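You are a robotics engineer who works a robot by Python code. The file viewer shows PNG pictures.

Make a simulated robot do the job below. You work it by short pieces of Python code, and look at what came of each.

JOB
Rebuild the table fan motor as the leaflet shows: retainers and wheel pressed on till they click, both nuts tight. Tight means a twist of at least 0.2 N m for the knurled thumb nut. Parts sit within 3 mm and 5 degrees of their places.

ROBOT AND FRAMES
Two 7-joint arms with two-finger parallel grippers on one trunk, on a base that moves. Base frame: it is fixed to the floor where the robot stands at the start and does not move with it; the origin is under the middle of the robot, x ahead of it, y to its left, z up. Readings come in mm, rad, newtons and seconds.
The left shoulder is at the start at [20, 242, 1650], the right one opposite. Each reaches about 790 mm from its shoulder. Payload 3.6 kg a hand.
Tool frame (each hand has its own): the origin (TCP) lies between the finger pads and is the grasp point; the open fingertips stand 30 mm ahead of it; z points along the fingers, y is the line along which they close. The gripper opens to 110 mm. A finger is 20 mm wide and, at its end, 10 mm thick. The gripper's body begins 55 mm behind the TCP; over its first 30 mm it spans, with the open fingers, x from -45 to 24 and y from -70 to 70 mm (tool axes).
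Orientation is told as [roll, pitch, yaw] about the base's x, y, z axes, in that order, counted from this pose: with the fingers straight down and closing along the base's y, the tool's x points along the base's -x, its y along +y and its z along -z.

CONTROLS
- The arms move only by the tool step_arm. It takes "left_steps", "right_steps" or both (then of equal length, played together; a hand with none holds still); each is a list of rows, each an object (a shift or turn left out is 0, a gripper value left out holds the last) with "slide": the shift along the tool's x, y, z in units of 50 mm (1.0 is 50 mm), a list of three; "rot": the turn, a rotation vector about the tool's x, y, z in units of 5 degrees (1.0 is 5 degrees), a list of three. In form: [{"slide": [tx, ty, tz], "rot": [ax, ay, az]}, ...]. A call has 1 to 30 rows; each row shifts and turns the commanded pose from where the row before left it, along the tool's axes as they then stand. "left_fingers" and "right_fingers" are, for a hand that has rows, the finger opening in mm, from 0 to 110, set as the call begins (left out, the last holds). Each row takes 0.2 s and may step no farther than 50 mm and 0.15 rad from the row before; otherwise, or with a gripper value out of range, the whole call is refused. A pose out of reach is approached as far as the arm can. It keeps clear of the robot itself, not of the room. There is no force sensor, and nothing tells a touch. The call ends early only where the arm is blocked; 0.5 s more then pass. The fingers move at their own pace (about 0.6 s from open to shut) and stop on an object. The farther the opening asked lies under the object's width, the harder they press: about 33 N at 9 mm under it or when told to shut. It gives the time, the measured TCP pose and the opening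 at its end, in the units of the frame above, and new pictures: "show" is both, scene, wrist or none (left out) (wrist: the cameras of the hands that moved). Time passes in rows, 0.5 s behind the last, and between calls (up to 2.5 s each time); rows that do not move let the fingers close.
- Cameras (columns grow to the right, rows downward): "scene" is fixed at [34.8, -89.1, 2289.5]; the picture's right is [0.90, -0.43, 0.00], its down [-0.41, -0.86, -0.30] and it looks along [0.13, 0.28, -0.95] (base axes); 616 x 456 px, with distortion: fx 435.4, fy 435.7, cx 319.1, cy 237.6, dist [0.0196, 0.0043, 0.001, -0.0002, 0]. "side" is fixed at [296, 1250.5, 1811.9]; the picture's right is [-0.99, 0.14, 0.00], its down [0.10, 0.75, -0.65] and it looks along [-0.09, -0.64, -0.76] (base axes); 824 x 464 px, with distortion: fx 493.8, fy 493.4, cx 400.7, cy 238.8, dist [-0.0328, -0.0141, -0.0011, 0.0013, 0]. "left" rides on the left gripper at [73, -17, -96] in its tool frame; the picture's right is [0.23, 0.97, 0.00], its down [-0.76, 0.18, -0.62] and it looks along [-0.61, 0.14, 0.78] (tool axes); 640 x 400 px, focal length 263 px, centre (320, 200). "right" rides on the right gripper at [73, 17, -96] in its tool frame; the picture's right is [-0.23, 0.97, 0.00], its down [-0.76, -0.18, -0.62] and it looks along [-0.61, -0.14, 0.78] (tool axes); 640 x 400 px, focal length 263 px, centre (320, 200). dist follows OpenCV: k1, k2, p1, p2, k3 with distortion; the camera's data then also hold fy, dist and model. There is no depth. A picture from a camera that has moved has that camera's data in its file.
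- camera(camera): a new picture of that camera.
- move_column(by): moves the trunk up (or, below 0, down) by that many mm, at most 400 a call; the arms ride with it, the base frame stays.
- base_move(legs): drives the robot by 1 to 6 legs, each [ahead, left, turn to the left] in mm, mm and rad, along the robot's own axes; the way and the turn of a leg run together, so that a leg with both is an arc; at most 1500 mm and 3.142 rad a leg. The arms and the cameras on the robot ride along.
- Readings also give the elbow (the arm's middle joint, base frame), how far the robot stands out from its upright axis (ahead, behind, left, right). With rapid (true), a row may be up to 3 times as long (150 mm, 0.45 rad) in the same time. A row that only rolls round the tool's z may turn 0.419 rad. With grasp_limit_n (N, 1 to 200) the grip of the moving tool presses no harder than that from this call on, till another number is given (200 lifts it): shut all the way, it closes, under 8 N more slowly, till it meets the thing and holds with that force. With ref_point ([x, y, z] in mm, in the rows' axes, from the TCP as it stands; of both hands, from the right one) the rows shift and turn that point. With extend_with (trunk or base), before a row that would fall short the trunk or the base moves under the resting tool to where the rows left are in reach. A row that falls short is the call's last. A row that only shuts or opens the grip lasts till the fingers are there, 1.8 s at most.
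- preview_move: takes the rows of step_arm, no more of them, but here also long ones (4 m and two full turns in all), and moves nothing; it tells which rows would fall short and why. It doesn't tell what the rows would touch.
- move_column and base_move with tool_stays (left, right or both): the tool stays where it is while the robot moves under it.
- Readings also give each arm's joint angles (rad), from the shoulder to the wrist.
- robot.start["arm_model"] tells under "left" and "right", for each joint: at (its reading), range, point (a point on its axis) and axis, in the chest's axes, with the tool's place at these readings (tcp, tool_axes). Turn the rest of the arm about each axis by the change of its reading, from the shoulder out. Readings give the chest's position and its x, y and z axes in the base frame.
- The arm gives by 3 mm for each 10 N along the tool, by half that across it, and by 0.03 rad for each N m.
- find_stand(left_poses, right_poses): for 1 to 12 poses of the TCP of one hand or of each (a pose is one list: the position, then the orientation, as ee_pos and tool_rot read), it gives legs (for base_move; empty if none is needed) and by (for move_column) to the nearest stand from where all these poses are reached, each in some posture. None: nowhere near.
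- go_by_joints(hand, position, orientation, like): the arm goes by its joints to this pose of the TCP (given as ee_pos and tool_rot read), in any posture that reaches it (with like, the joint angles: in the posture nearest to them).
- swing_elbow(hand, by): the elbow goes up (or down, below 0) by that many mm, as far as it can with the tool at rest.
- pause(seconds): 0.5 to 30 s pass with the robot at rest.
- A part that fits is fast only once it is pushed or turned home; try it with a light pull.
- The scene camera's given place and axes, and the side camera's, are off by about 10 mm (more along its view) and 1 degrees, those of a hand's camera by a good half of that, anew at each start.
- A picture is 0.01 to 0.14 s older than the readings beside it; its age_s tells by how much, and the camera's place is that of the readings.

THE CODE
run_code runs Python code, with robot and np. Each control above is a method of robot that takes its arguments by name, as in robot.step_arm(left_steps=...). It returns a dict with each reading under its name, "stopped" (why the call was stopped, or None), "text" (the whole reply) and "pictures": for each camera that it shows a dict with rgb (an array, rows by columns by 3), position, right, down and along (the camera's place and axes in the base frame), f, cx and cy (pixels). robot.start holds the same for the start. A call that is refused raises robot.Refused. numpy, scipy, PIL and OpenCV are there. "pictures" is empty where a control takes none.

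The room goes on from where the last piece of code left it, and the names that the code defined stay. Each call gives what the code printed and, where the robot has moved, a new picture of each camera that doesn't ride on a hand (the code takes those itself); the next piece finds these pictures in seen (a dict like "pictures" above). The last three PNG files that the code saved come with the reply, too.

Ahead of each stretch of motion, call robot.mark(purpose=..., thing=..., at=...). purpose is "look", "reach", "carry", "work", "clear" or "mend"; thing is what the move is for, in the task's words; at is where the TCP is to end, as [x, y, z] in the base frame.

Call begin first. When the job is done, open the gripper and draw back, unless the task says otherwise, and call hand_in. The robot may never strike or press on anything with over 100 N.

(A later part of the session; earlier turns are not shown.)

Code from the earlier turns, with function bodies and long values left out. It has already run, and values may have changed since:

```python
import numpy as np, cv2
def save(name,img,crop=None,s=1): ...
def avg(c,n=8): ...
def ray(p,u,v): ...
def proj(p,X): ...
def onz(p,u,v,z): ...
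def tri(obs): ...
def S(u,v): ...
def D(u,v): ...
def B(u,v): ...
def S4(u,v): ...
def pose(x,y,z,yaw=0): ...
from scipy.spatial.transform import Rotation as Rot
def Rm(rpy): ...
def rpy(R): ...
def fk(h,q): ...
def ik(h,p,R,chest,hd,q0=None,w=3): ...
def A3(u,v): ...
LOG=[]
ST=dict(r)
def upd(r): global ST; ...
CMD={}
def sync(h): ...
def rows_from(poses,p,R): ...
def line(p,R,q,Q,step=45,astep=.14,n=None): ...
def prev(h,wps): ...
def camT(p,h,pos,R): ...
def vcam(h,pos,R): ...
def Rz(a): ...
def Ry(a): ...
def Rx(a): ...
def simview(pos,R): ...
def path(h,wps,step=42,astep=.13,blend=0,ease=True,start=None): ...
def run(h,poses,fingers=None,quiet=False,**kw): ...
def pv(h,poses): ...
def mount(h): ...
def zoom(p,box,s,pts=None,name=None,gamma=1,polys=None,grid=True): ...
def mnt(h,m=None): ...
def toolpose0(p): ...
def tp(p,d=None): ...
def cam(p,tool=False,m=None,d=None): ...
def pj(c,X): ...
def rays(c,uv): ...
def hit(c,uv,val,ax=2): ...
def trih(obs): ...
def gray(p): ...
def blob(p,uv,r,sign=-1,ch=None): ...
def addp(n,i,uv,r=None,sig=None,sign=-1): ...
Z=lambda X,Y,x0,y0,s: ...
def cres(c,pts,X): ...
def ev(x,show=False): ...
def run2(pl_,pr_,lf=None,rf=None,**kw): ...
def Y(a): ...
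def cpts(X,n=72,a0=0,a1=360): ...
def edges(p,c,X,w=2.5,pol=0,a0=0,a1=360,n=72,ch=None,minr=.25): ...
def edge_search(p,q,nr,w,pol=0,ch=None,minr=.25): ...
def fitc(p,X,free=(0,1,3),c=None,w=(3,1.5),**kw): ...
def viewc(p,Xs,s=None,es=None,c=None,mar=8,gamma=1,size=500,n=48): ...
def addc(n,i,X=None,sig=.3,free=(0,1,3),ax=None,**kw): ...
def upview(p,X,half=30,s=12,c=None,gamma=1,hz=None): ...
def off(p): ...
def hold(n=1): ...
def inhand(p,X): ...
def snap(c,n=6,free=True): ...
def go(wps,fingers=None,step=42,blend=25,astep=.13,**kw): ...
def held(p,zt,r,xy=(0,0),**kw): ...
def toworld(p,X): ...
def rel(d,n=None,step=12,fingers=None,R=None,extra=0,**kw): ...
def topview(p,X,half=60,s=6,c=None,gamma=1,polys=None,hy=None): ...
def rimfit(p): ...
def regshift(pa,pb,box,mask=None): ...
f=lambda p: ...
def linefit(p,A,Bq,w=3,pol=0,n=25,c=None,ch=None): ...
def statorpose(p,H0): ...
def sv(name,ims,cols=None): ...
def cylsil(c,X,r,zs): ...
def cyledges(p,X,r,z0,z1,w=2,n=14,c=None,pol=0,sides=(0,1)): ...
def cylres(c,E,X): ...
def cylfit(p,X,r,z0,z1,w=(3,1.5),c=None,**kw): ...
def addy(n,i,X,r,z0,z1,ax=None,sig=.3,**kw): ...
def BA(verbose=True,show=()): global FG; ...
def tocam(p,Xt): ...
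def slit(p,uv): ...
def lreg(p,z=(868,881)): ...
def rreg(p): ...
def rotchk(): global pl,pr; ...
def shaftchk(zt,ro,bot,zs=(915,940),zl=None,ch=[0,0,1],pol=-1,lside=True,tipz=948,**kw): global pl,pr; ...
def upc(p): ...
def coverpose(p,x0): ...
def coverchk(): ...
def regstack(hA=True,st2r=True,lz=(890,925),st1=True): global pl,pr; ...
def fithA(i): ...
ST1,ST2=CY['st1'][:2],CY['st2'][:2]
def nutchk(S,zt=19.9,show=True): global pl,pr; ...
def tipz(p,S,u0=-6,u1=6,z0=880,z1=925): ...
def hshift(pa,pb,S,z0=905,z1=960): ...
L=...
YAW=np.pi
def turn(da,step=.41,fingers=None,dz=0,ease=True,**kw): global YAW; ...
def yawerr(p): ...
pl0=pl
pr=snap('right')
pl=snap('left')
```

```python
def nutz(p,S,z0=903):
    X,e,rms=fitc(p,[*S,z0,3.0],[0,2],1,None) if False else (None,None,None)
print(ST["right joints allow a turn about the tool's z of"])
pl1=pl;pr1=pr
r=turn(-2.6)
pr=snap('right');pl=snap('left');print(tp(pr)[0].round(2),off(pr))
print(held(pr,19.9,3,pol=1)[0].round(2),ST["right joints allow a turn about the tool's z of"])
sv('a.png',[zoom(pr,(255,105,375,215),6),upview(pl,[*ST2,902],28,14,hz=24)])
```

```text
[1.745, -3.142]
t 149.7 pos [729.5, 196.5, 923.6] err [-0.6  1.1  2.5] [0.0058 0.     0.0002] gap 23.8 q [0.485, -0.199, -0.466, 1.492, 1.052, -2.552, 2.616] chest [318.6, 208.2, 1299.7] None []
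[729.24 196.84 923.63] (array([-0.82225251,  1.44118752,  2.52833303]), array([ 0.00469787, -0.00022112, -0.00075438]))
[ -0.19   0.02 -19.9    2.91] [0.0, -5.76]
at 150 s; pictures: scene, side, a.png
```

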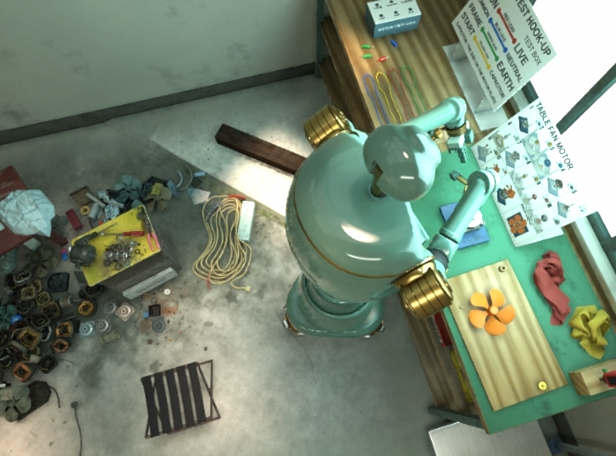

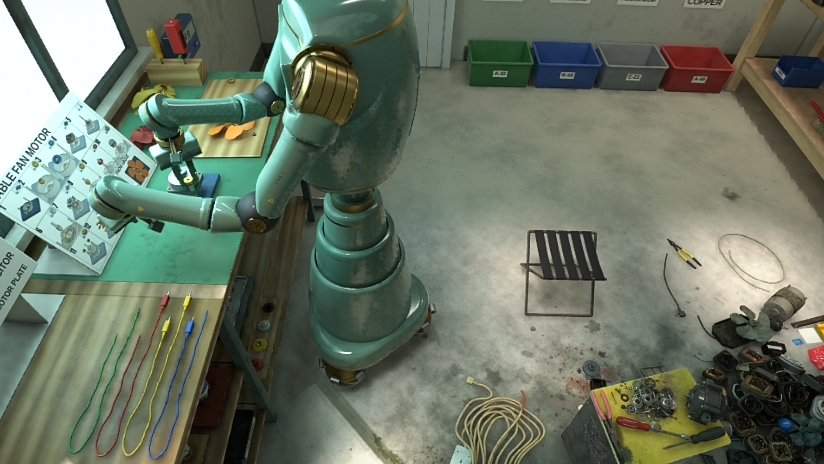

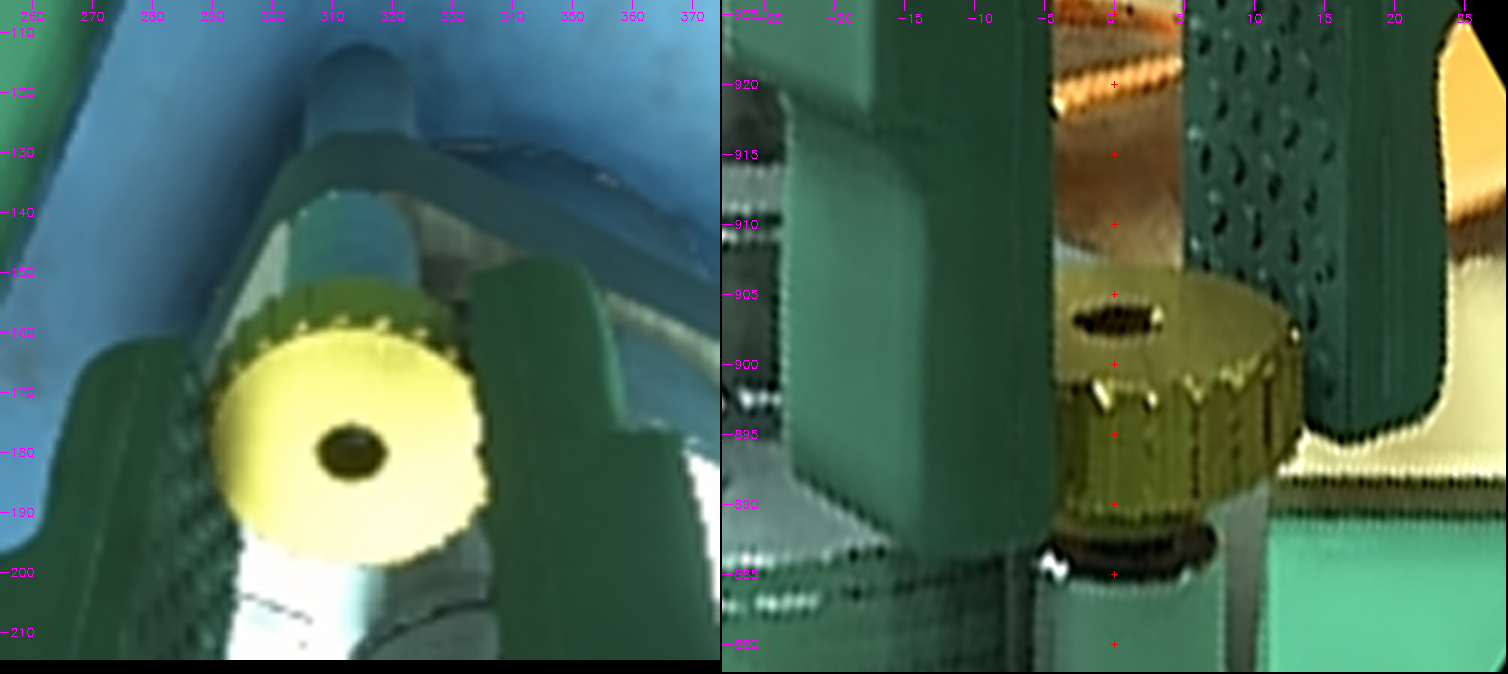

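```python
def turn(da,step=.41,fingers=None,wait=0,**kw):
    global YAW
    p,R=CMD['right'];n=int(np.ceil(abs(da)/step-1e-9));w=np.ones(n)
    ps=hold(wait)+[(p.copy(),Y(YAW+da*s)) for s in np.cumsum(w)/w.sum()]
    t=pv('right',ps)
    if 'every row' not in t: print(t);raise RuntimeError('preview')
    YAW+=da
    return run('right',ps,fingers=fingers,**kw)
def nuth(p,S,z):
    X,e,rms=fitc(p,[*S,z,3.0],free=(0,2,3),pol=1);return X.round(2),round(rms,2)
print(nuth(pl1,ST2,903.5),nuth(pl,ST2,903.2),ST['right_elbow'])
pl2=pl
r=turn(5.6,fingers=31,wait=1)
pr=snap('right');pl=snap('left');print(tp(pr)[0].round(2),off(pr),nuth(pl,ST2,903.2),ST['right_elbow'])
print(held(pr,18.5,3,pol=1)[0].round(2),ST["right joints allow a turn about the tool's z of"])
sv('a.png',[zoom(pr,(255,105,375,215),6),upview(pl,[*ST2,902],32,12,hz=24)])
```

```text
(array([729.26, 197.02, 903.4 ,   2.95]), 0.18) (array([729.4 , 197.02, 903.07,   2.81]), 0.2) [492.2, 49.7, 1036.1]
t 153.3 pos [730.5, 196.7, 921.1] err [0.4 1.3 0. ] [-0.0021 -0.0007 -0.0016] gap 30.8 q [0.817, 0.157, -1.04, 1.487, 1.489, -2.194, -2.731] chest [318.2, 209.1, 1299.0] None []
[731.1  195.95 921.89] (array([1.0350517 , 0.55004001, 0.79158994]), array([-0.00232747, -0.00024451, -0.00113767])) (array([729.08, 197.02, 903.21,   2.81]), 0.14) [574.3, -44.9, 1084.0]
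[ -1.49  -1.06 -18.5    2.94] [5.76, -0.175]
at 153 s; pictures: scene, side, a.png
```

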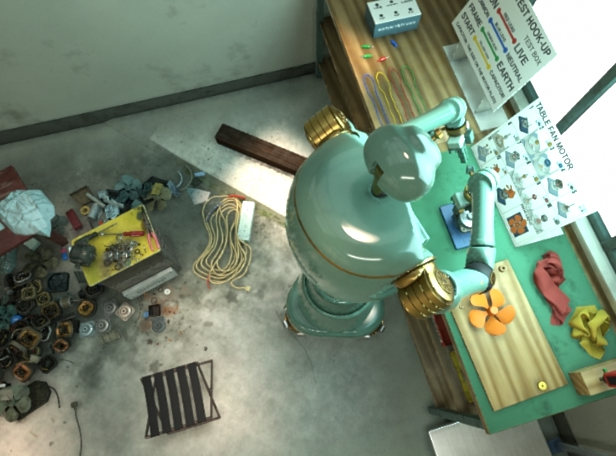

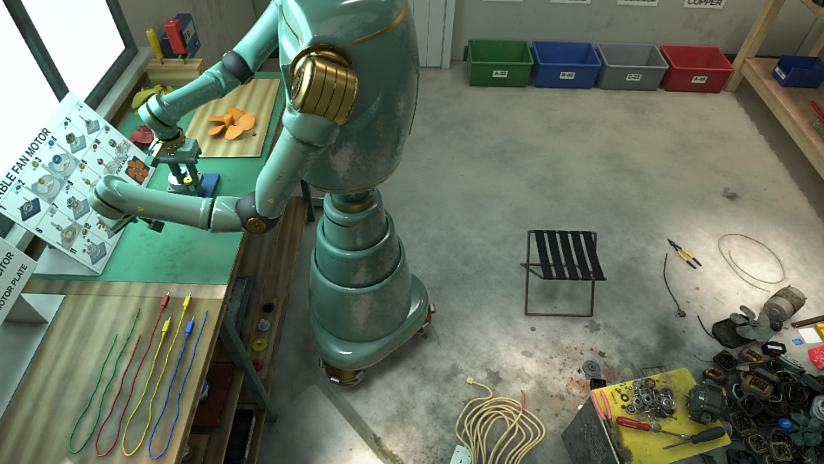

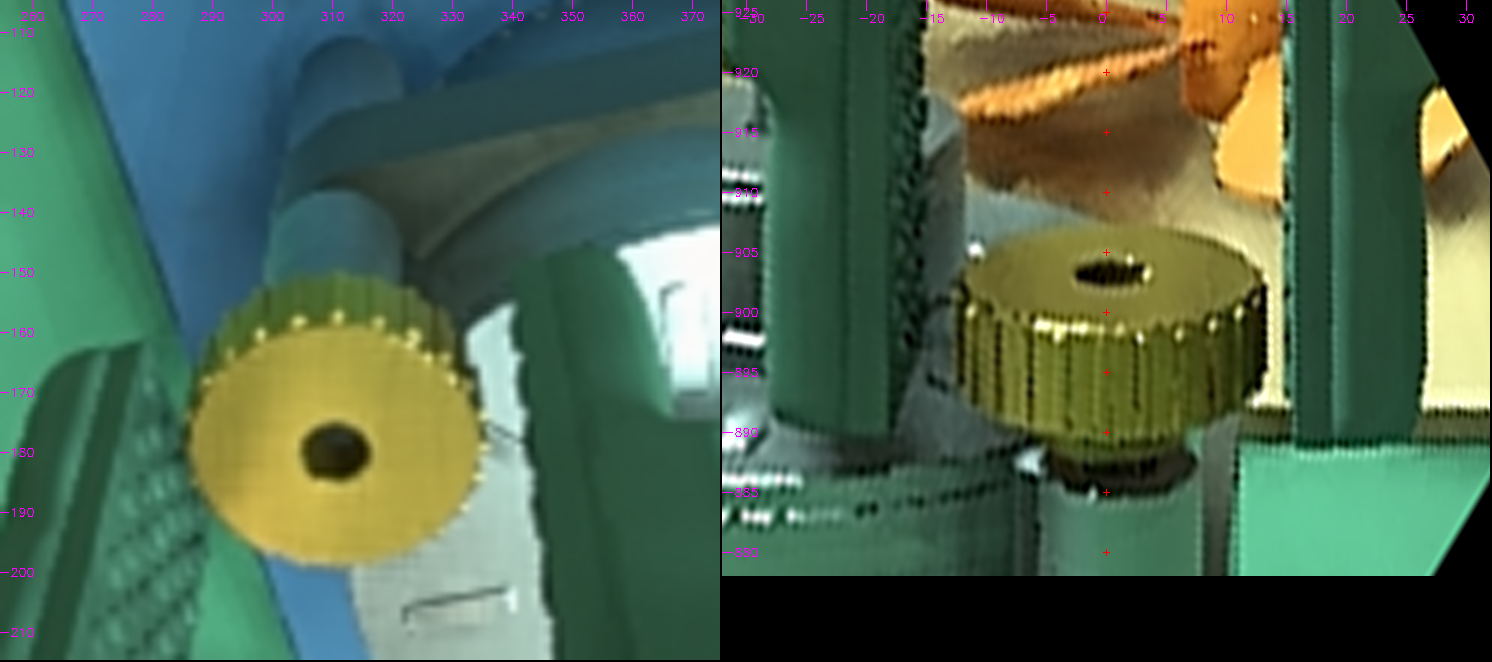

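```python
def look(S,z):
    global pr,pl
    pr=snap('right');pl=snap('left');print('tcp',tp(pr)[0].round(2),'off',off(pr)[0].round(2),off(pr)[1].round(4),'nut',nuth(pl,S,z))
r=turn(-5.6,fingers=0,wait=1);look(ST2,902.4)
ims=[upview(pl,[*ST2,897],25,12,hz=18)]
r=turn(5.6,fingers=31,wait=1);look(ST2,902.4)
ims+=[upview(pl,[*ST2,897],25,12,hz=18)]
sv('a.png',ims)
```

```text
t 157.2 pos [729.9, 197.2, 920.3] err [-0.2  1.8 -0.8] [ 0.0005  0.005  -0.0038] gap 23.5 q [0.503, -0.168, -0.499, 1.487, 1.1, -2.545, 2.653] chest [318.4, 209.5, 1298.9] None []
tcp [730.   196.63 920.91] off [-0.06  1.22 -0.19] [ 0.0016  0.0046 -0.0037] nut (array([729.55, 197.02, 902.4 ,   2.86]), 0.14)
t 161.1 pos [730.0, 196.5, 921.6] err [-0.1  1.1  0.5] [-0.002   0.0003 -0.0016] gap 30.7 q [0.819, 0.159, -1.044, 1.485, 1.491, -2.187, -2.733] chest [318.3, 209.0, 1299.1] None []
tcp [730.42 195.9  921.82] off [0.36 0.5  0.72] [-0.0025  0.0007 -0.0017] nut (array([729.38, 197.02, 902.46,   2.78]), 0.22)
at 161 s; pictures: scene, side, a.png
```

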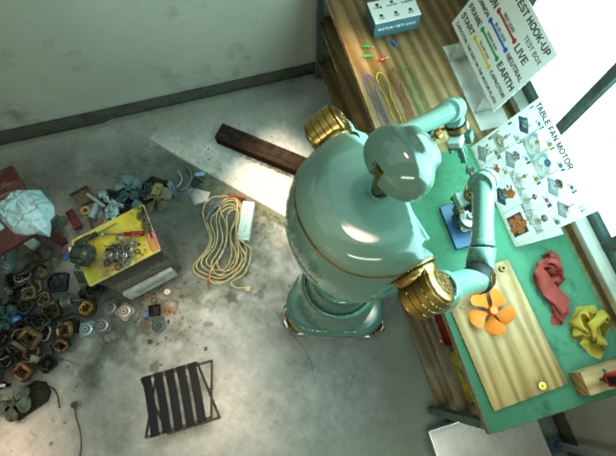

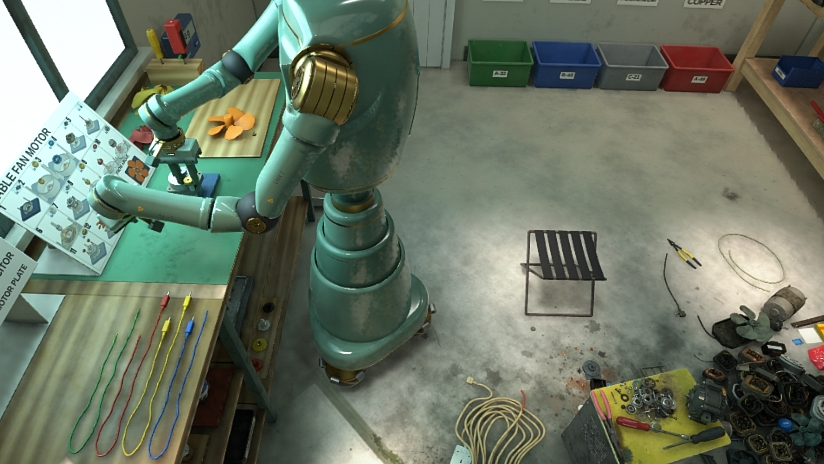

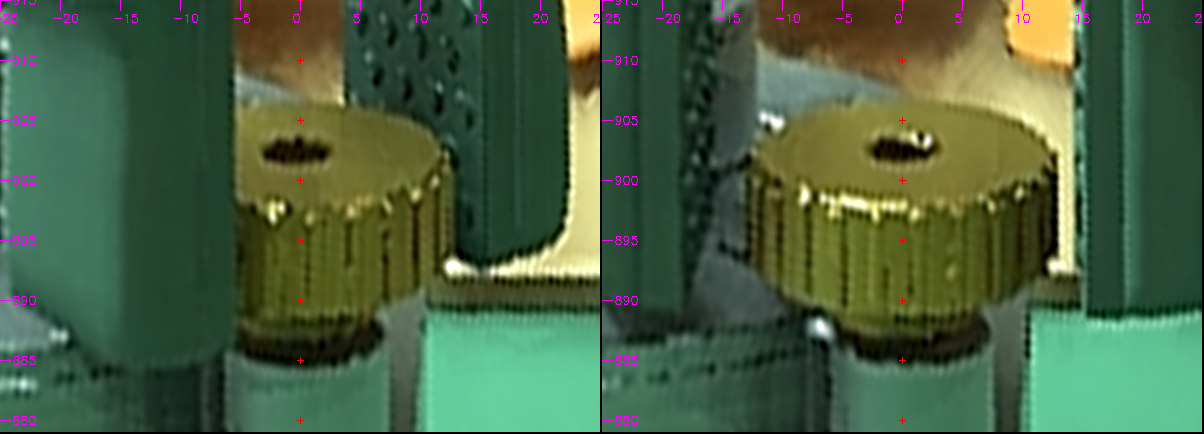

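```python
r=turn(-5.6,fingers=0,wait=1);look(ST2,901.7)
ims=[upview(pl,[*ST2,895],22,14,hz=15)]
if off(pr)[1][2]<0.002:
    r=turn(5.6,fingers=31,wait=1);look(ST2,901.7)
    ims+=[upview(pl,[*ST2,895],22,14,hz=15)]
sv('a.png',ims)
```

```text
t 164.9 pos [730.0, 197.3, 921.0] err [-0.1  1.9 -0.1] [ 0.0033  0.0043 -0.0108] gap 23.8 q [0.515, -0.148, -0.525, 1.489, 1.129, -2.541, 2.681] chest [318.0, 208.5, 1298.5] None []
tcp [730.5  197.14 921.3 ] off [0.44 1.74 0.2 ] [ 0.0018  0.0036 -0.0108] nut (array([729.78, 197.02, 901.8 ,   2.76]), 0.18)
t 168.6 pos [730.3, 194.8, 922.0] err [ 0.2 -0.6  0.9] [-0.0003 -0.002  -0.0006] gap 30.8 q [0.822, 0.162, -1.049, 1.491, 1.491, -2.182, -2.731] chest [318.4, 207.1, 1299.6] None []
tcp [730.97 194.78 922.04] off [ 0.91 -0.62  0.94] [-0.0012 -0.0023 -0.0009] nut (array([729.32, 197.02, 901.63,   2.87]), 0.23)
at 169 s; pictures: scene, side, a.png
```

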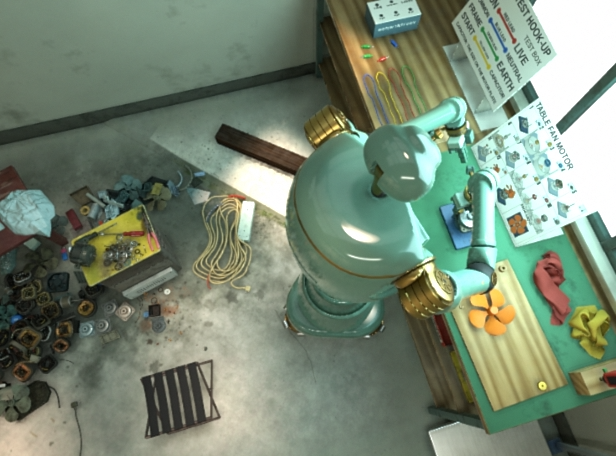

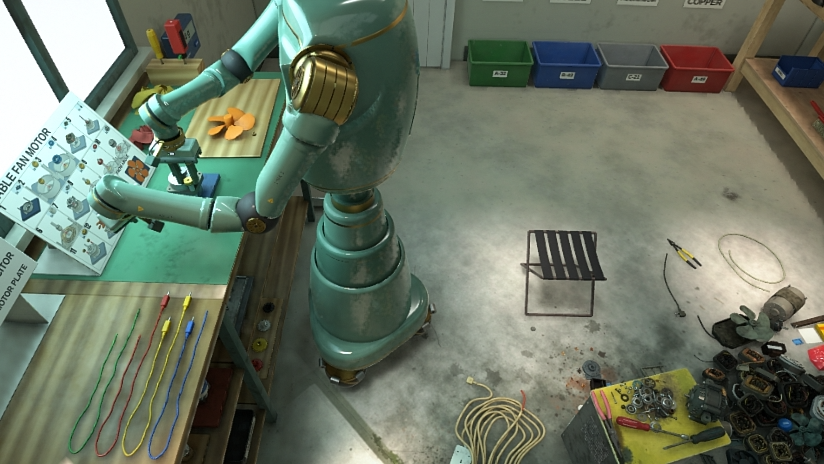

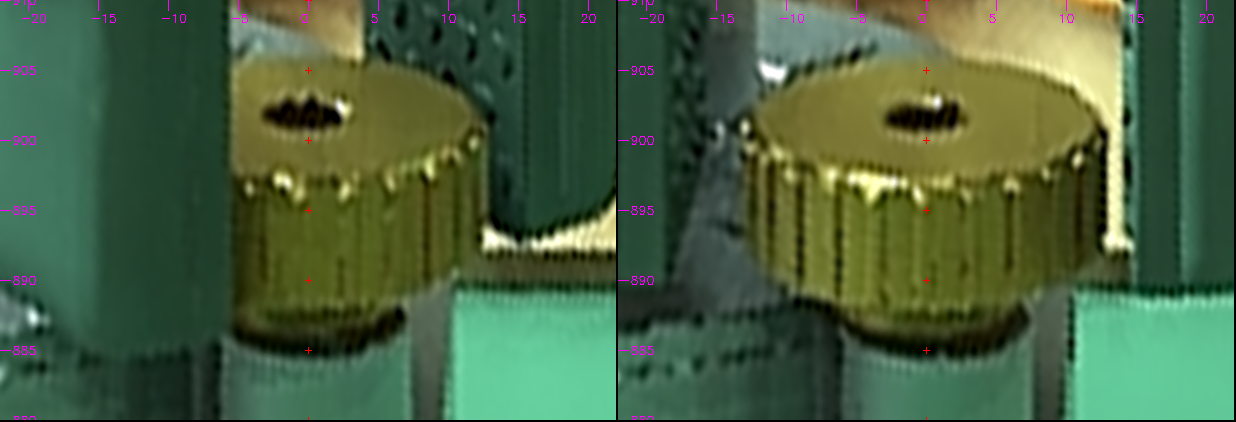

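```python
r=turn(-5.6,fingers=0,wait=1);look(ST2,901.0)
ims=[upview(pl,[*ST2,890],14,24,hz=9,gamma=.7)]
if off(pr)[1][2]<0.003:
    r=turn(5.6,fingers=31,wait=1);look(ST2,901.0)
    ims+=[upview(pl,[*ST2,890],14,24,hz=9,gamma=.7)]
sv('a.png',ims)
```

```text
t 172.5 pos [730.0, 195.8, 920.5] err [-0.1  0.4 -0.6] [ 0.0005  0.005  -0.0088] gap 23.7 q [0.531, -0.124, -0.559, 1.485, 1.166, -2.531, 2.707] chest [318.3, 207.2, 1299.5] None []
tcp [730.11 196.36 921.19] off [0.05 0.95 0.09] [-0.0001  0.0039 -0.009 ] nut (array([729.65, 197.02, 900.94,   2.99]), 0.19)
t 176.0 pos [730.7, 196.7, 921.5] err [0.6 1.3 0.4] [-0.0017  0.0023 -0.0026] gap 30.5 q [0.838, 0.168, -1.07, 1.487, 1.504, -2.169, -2.726] chest [319.7, 208.3, 1297.9] None []
tcp [731.39 196.41 921.09] off [ 1.32  1.   -0.01] [-0.0028  0.0015 -0.0023] nut (array([729.62, 197.02, 900.96,   2.72]), 0.2)
at 176 s; pictures: scene, side, a.png
```

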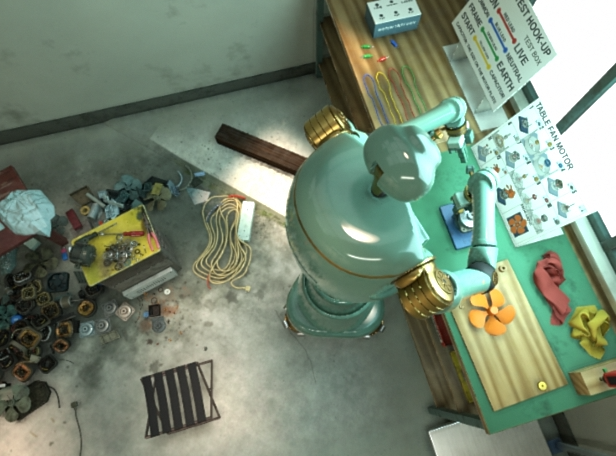

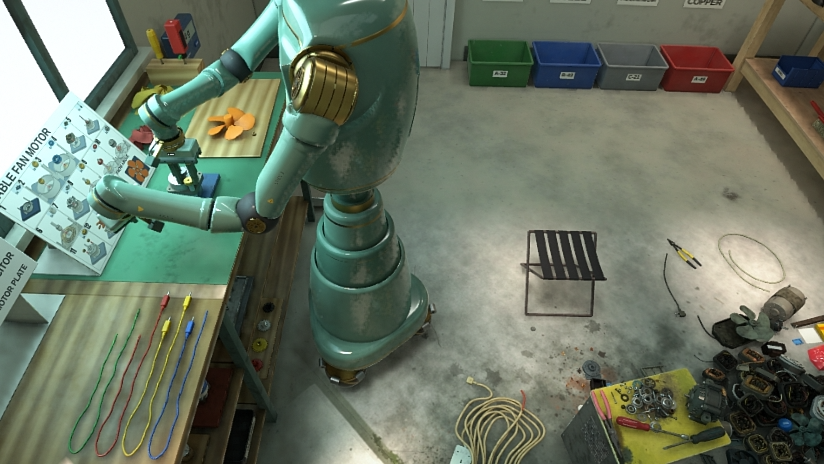

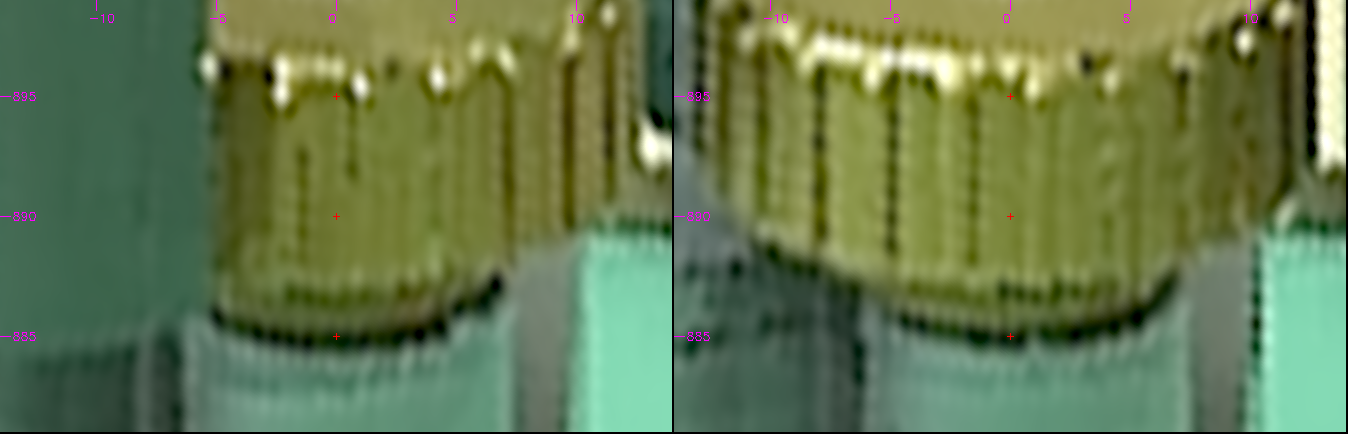

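```python
def turn2(steps,fingers=None,wait=0,**kw):
    global YAW
    p,R=CMD['right'];ps=hold(wait)+[(p.copy(),Y(YAW+s)) for s in np.cumsum(steps)]
    t=pv('right',ps)
    if 'every row' not in t: print(t);raise RuntimeError('preview')
    YAW+=sum(steps)
    return run('right',ps,fingers=fingers,**kw)
plA=pl;scA=avg('scene')
r=turn2([-.4]*6+[-.3,-.2,-.1],fingers=0,wait=1);look(ST2,900.6)
sv('a.png',[zoom(pr,(275,135,355,205),7),upview(pl,[*ST2,892],22,18,hz=14,gamma=.7)])
```

```text
t 178.6 pos [729.7, 196.2, 920.6] err [-0.4  0.8 -0.5] [0.004  0.003  0.0032] gap 23.6 q [0.737, 0.106, -0.918, 1.489, 1.436, -2.292, 0.248] chest [319.5, 208.6, 1298.4] None []
tcp [730.02 196.3  920.58] off [-0.04  0.9  -0.52] [0.0046 0.0023 0.0016] nut (array([729.83, 197.02, 900.61,   2.76]), 0.26)
at 179 s; pictures: scene, side, a.png
```

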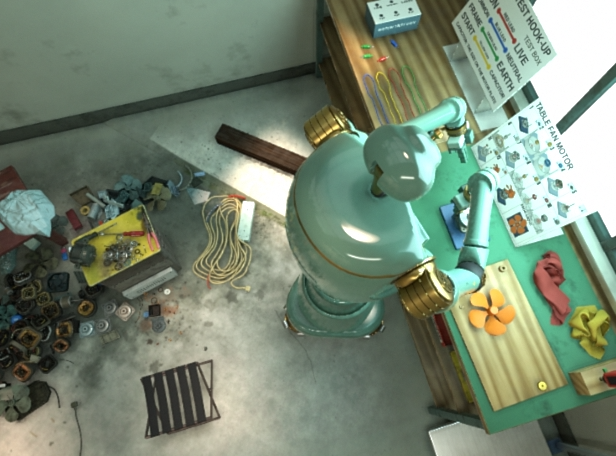

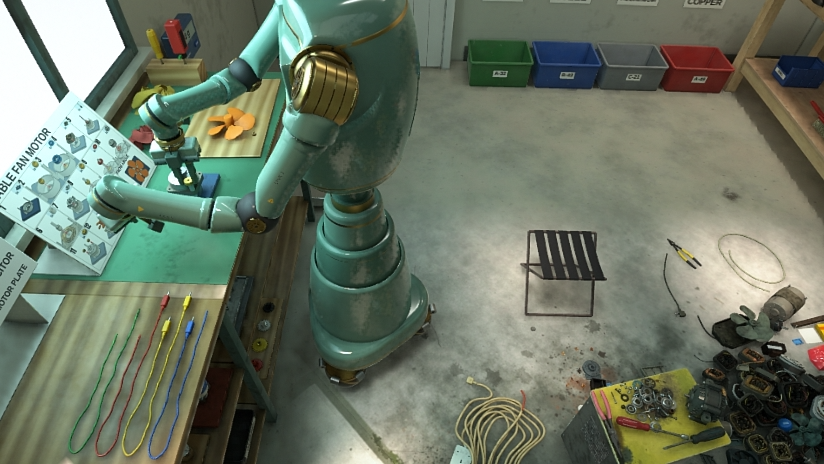

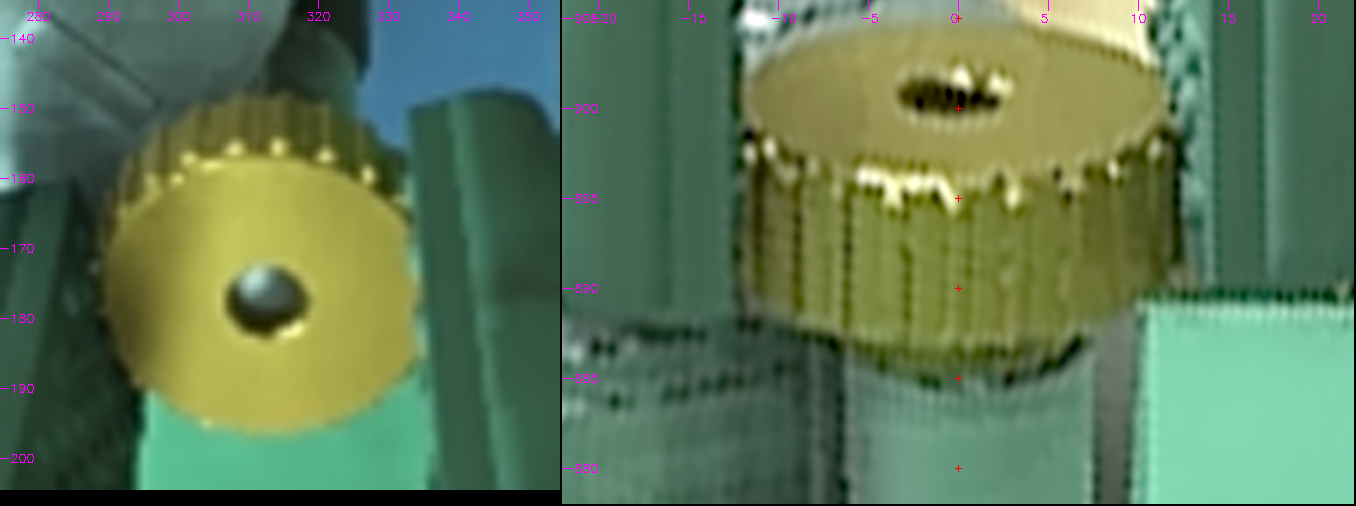

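```python
prA=pr;plB=pl
r=turn2([-.15,-.2,-.15,-.1]);look(ST2,900.5)
sv('a.png',[zoom(prA,(275,135,355,205),8),zoom(pr,(275,135,355,205),8)])
sv('b.png',[upview(plB,[*ST2,892],30,12,hz=20,gamma=.7),upview(pl,[*ST2,892],30,12,hz=20,gamma=.7)])
```

```text
t 179.7 pos [729.9, 196.0, 920.5] err [-0.2  0.6 -0.6] [ 0.0053  0.0024 -0.0018] gap 23.6 q [0.703, 0.08, -0.867, 1.489, 1.408, -2.334, 0.838] chest [319.4, 208.7, 1298.3] None []
tcp [730.29 196.61 920.85] off [ 0.23  1.21 -0.25] [ 0.005   0.0024 -0.0006] nut (array([729.48, 197.02, 900.55,   2.58]), 0.26)
at 180 s; pictures: scene, side, a.png, b.png
```

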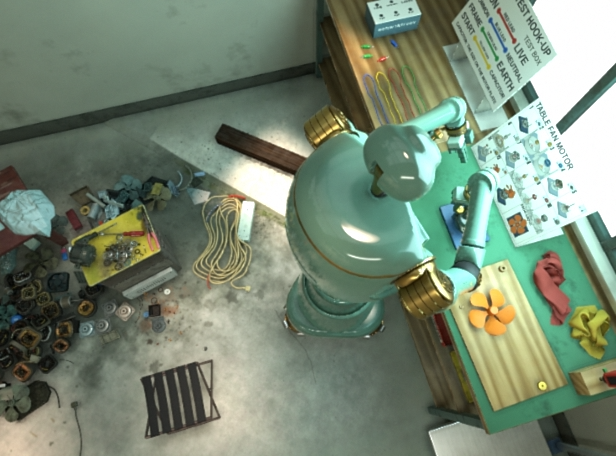

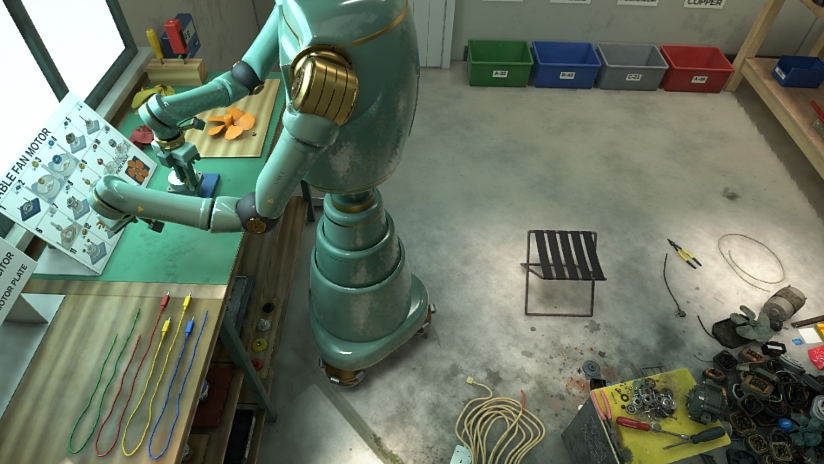

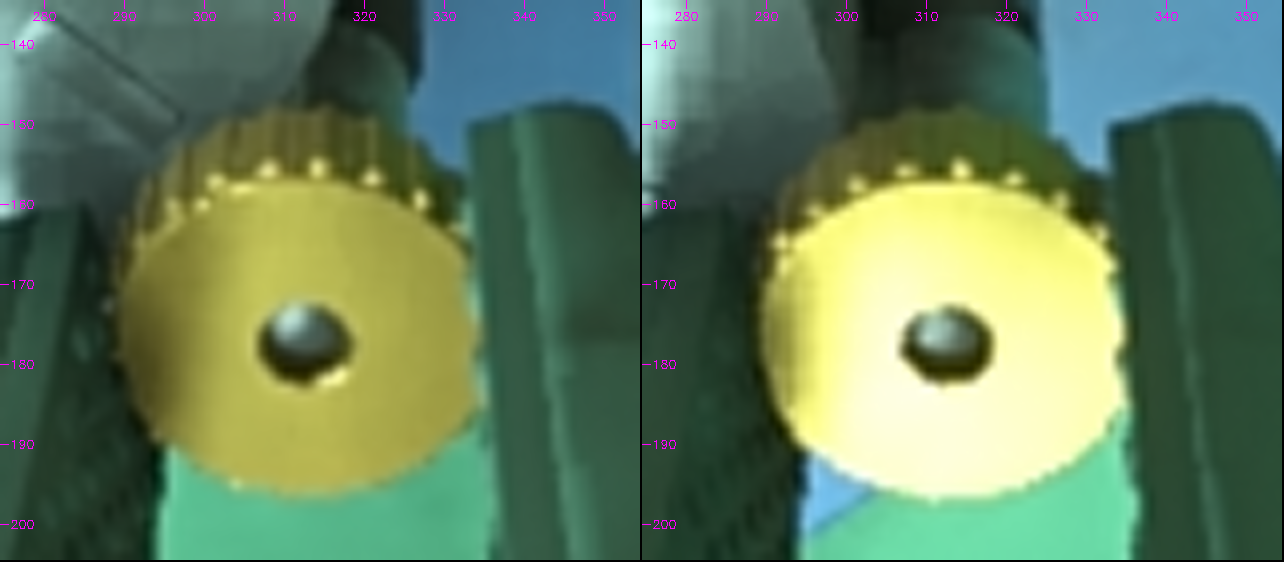

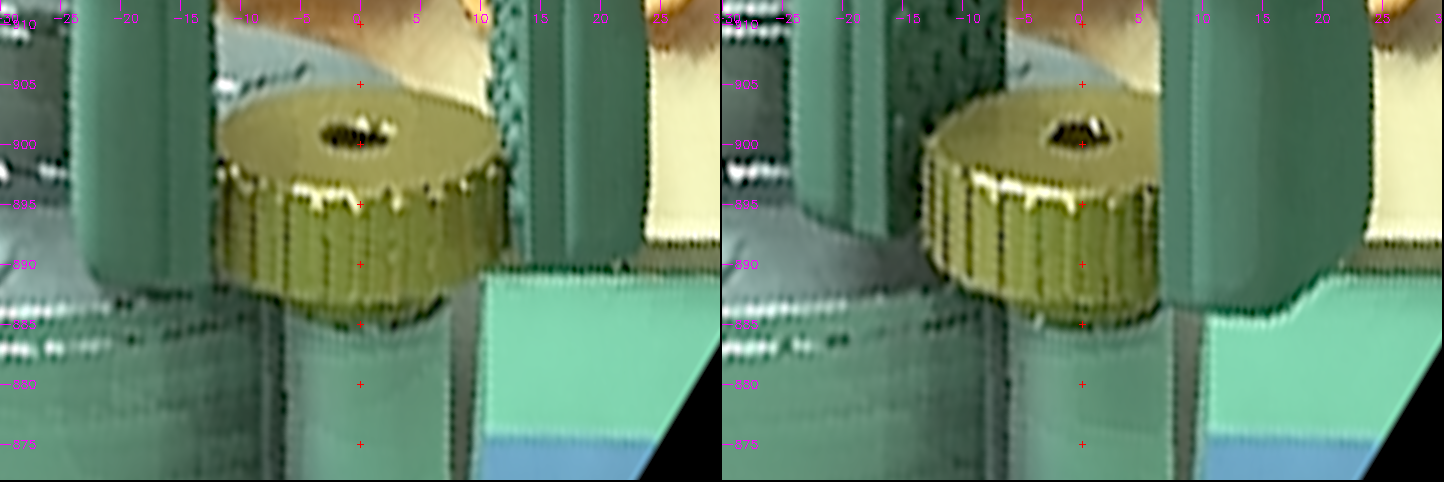

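```python
prA=pr;plB=pl
r=turn2([-.167,-.25,-.25,-.15,-.1]);look(ST2,900.4)
sv('a.png',[zoom(prA,(275,135,355,205),8),zoom(pr,(275,135,355,205),8)])
sv('b.png',[upview(plB,[*ST2,885],40,9,hz=30,gamma=.7),upview(pl,[*ST2,885],40,9,hz=30,gamma=.7)])
```

```text
t 181.0 pos [729.0, 196.6, 922.5] err [-1.1  1.2  1.4] [ 0.0012 -0.0029  0.0002] gap 23.6 q [0.644, 0.024, -0.773, 1.491, 1.344, -2.41, 1.73] chest [319.2, 208.8, 1300.7] None []
code20:24: RuntimeWarning: Mean of empty slice.
  return X,e[keep],float(np.sqrt((s.fun[keep]**2).mean()))
tcp [729.51 196.76 922.23] off [-0.56  1.36  1.13] [ 0.0006 -0.0026 -0.0001] nut (array([729.27, 197.02, 900.4 ,   3.  ]), nan)
at 181 s; pictures: scene, side, a.png, b.png
```

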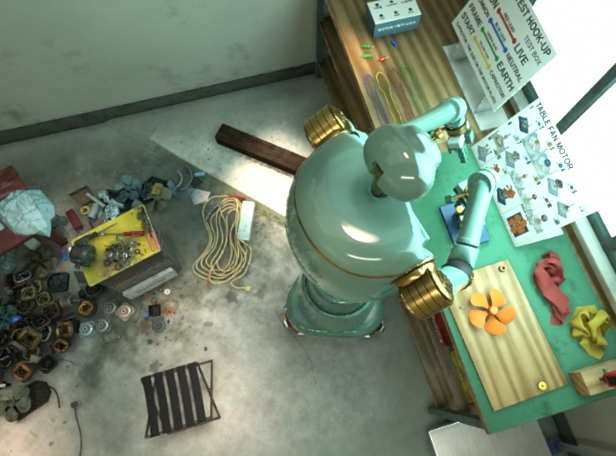

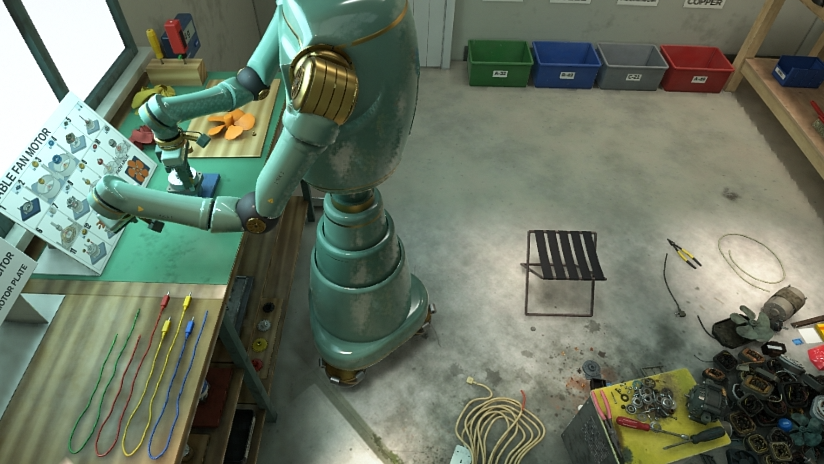

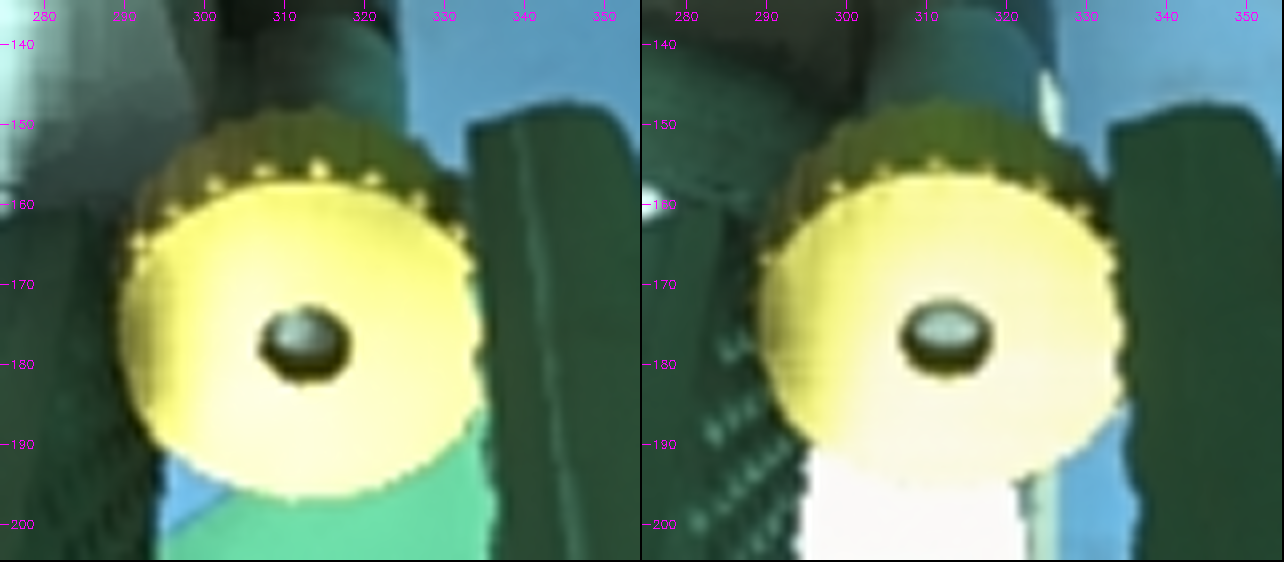

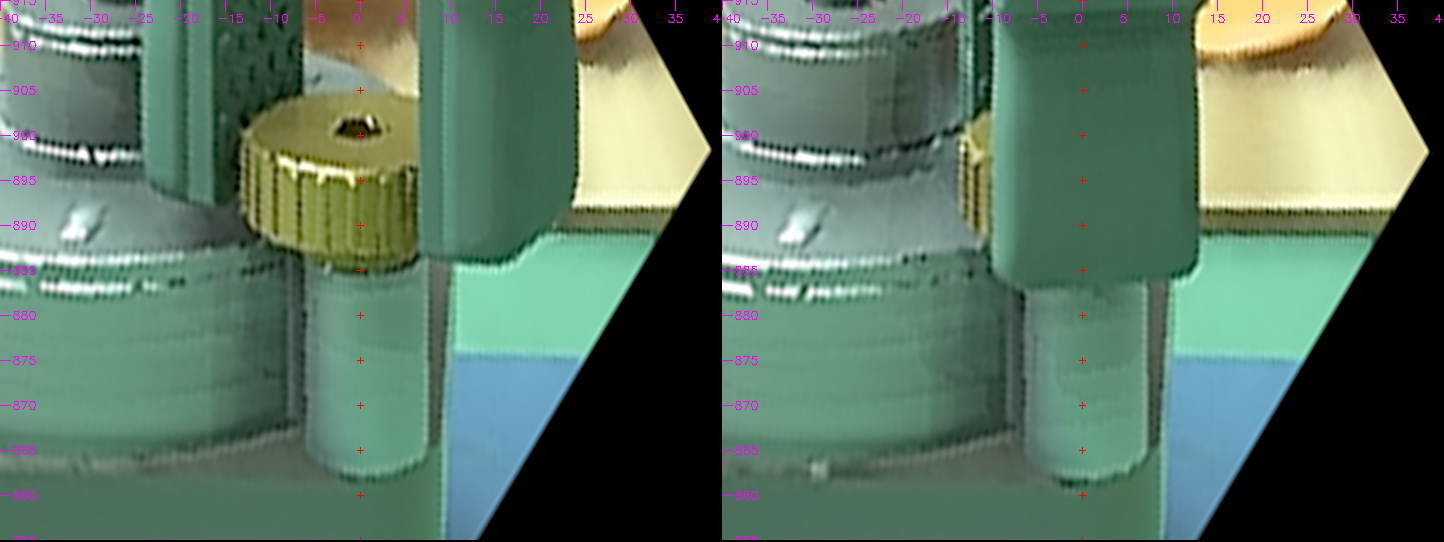

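```python
prA=pr;plB=pl
r=turn2([-.1,-.12,-.1,-.05,-.023],fingers=0,wait=1,grasp_limit_n=200)
print([ (np.round(Rot.from_matrix(Rm(robot.camera(camera='right')['right_tool_rot'])@CMD['right'][1].T).as_rotvec(),4)) for i in range(2)])
look(ST2,900.4)
sv('a.png',[zoom(prA,(275,135,355,205),8),zoom(pr,(275,135,355,205),8)])
sv('b.png',[upview(plB,[*ST2,885],40,9,hz=30,gamma=.7),upview(pl,[*ST2,885],40,9,hz=30,gamma=.7)])
```

```text
t 182.5 pos [729.1, 196.2, 922.7] err [-1.   0.8  1.6] [ 0.0041 -0.0004  0.0102] gap 23.5 q [0.614, -0.007, -0.719, 1.491, 1.311, -2.442, 2.089] chest [318.9, 208.7, 1300.8] None []
Traceback (most recent call last):
  File "code105", line 3, in <module>
    print([ (np.round(Rot.from_matrix(Rm(robot.camera(camera='right')['right_tool_rot'])@CMD['right'][1].T).as_rotvec(),4)) for i in range(2)])
                                         ~~~~~~~~~~~~~~~~~~~~~~~~~~~~^^^^^^^^^^^^^^^^^^
KeyError: 'right_tool_rot'
at 182 s; pictures: scene, side
```

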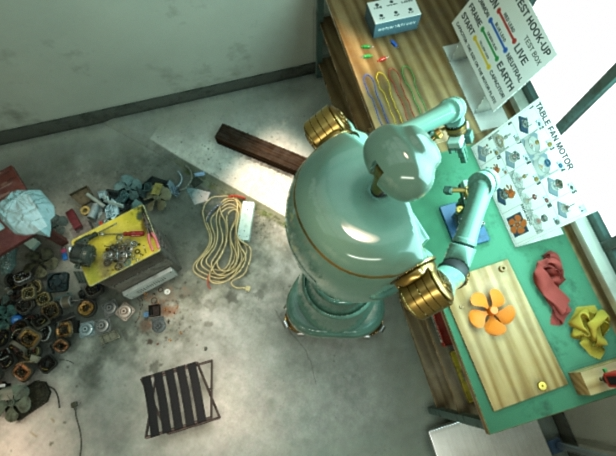

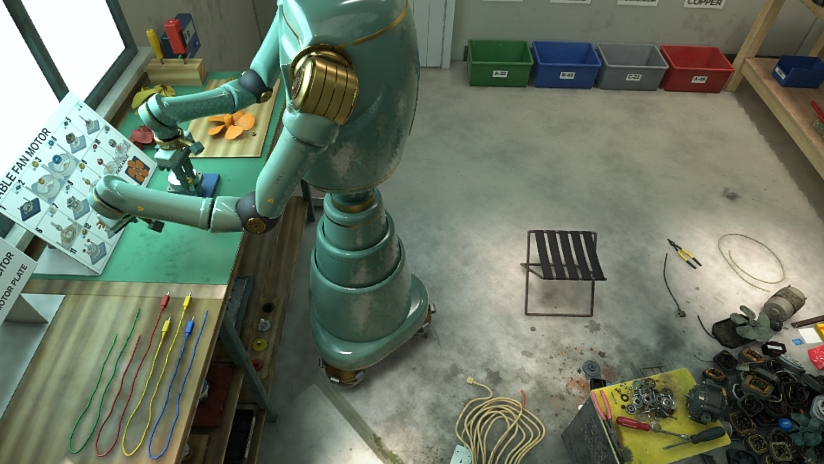

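```python
look(ST2,900.4)
sv('a.png',[zoom(prA,(275,135,355,205),8),zoom(pr,(275,135,355,205),8)])
sv('b.png',[upview(plB,[*ST2,885],40,9,hz=30,gamma=.7),upview(pl,[*ST2,885],40,9,hz=30,gamma=.7)])
```

```text
tcp [730.33 196.37 922.71] off [0.27 0.97 1.61] [0.0042 0.0007 0.0095] nut (array([722.61, 197.02, 896.83,   1.27]), 0.18)
at 182 s; pictures: a.png, b.png
```

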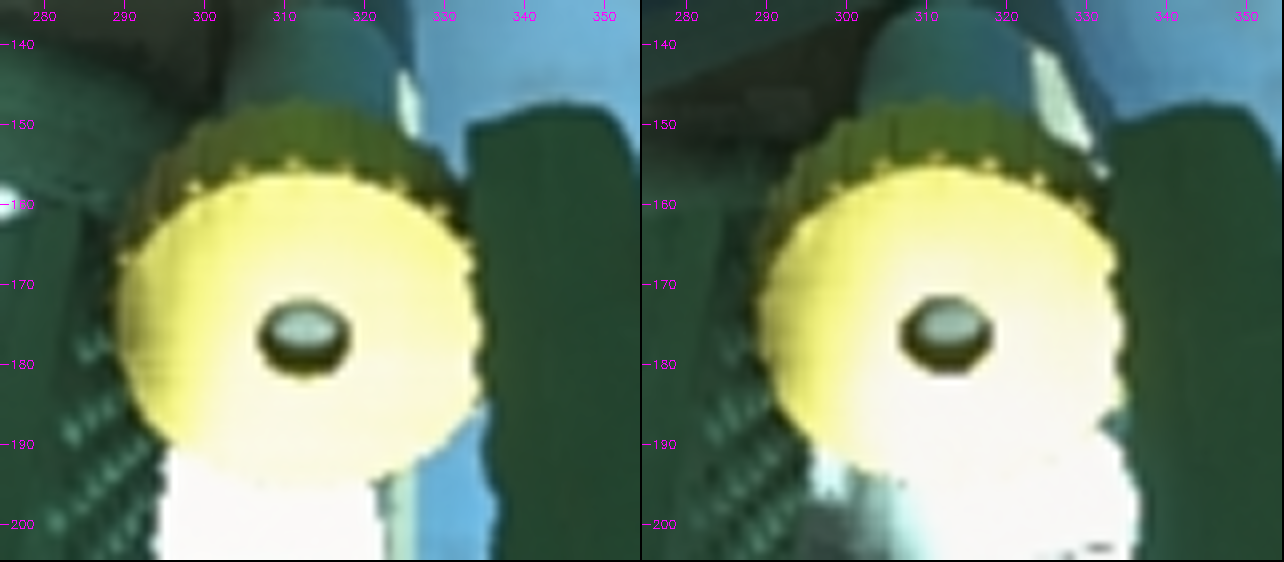

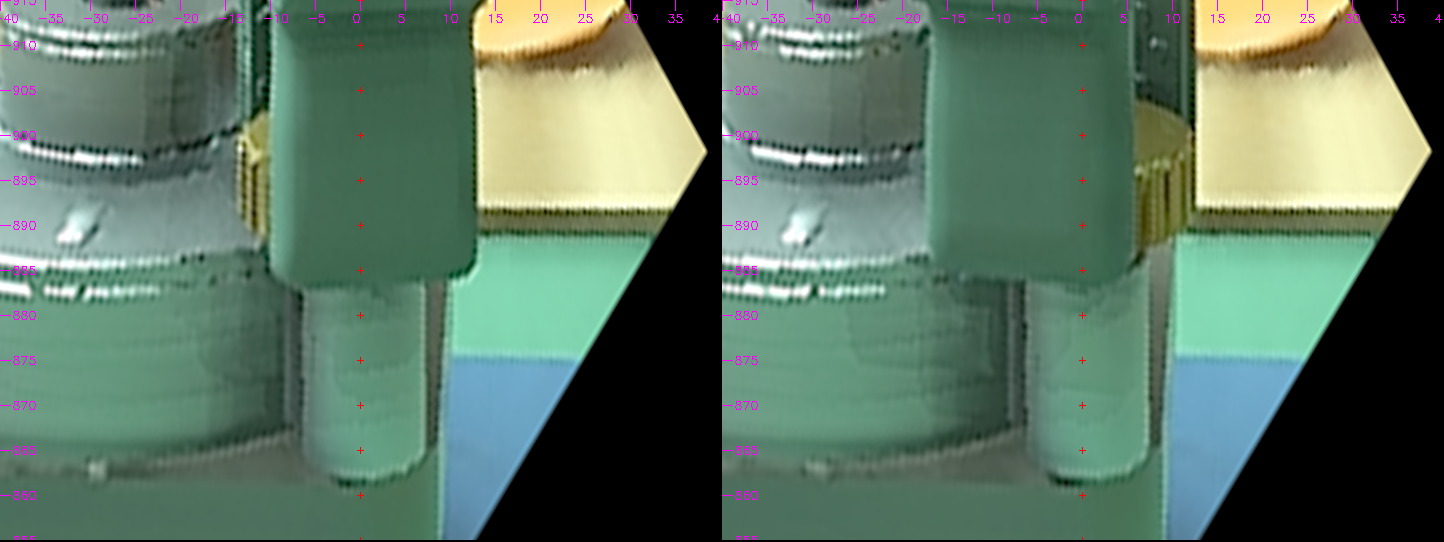

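```python
prA=pr;plB=pl
r=turn2([-.1,-.12,-.1,-.05,-.023])
look(ST2,900.4)
sv('a.png',[zoom(prA,(275,135,355,205),8),zoom(pr,(275,135,355,205),8)])
sv('b.png',[upview(plB,[*ST2,885],40,9,hz=30,gamma=.7),upview(pl,[*ST2,885],40,9,hz=30,gamma=.7)])
```

```text
t 183.6 pos [731.6, 196.6, 921.4] err [1.5 1.2 0.3] [-0.0008  0.0021  0.0032] gap 23.7 q [0.581, -0.054, -0.654, 1.482, 1.26, -2.487, 2.459] chest [318.4, 208.1, 1301.2] None []
tcp [731.66 196.21 921.83] off [1.59 0.81 0.73] [-0.001   0.0023  0.0026] nut (array([728.9 , 197.02, 900.45,   2.53]), 0.2)
at 184 s; pictures: scene, side, a.png, b.png
```

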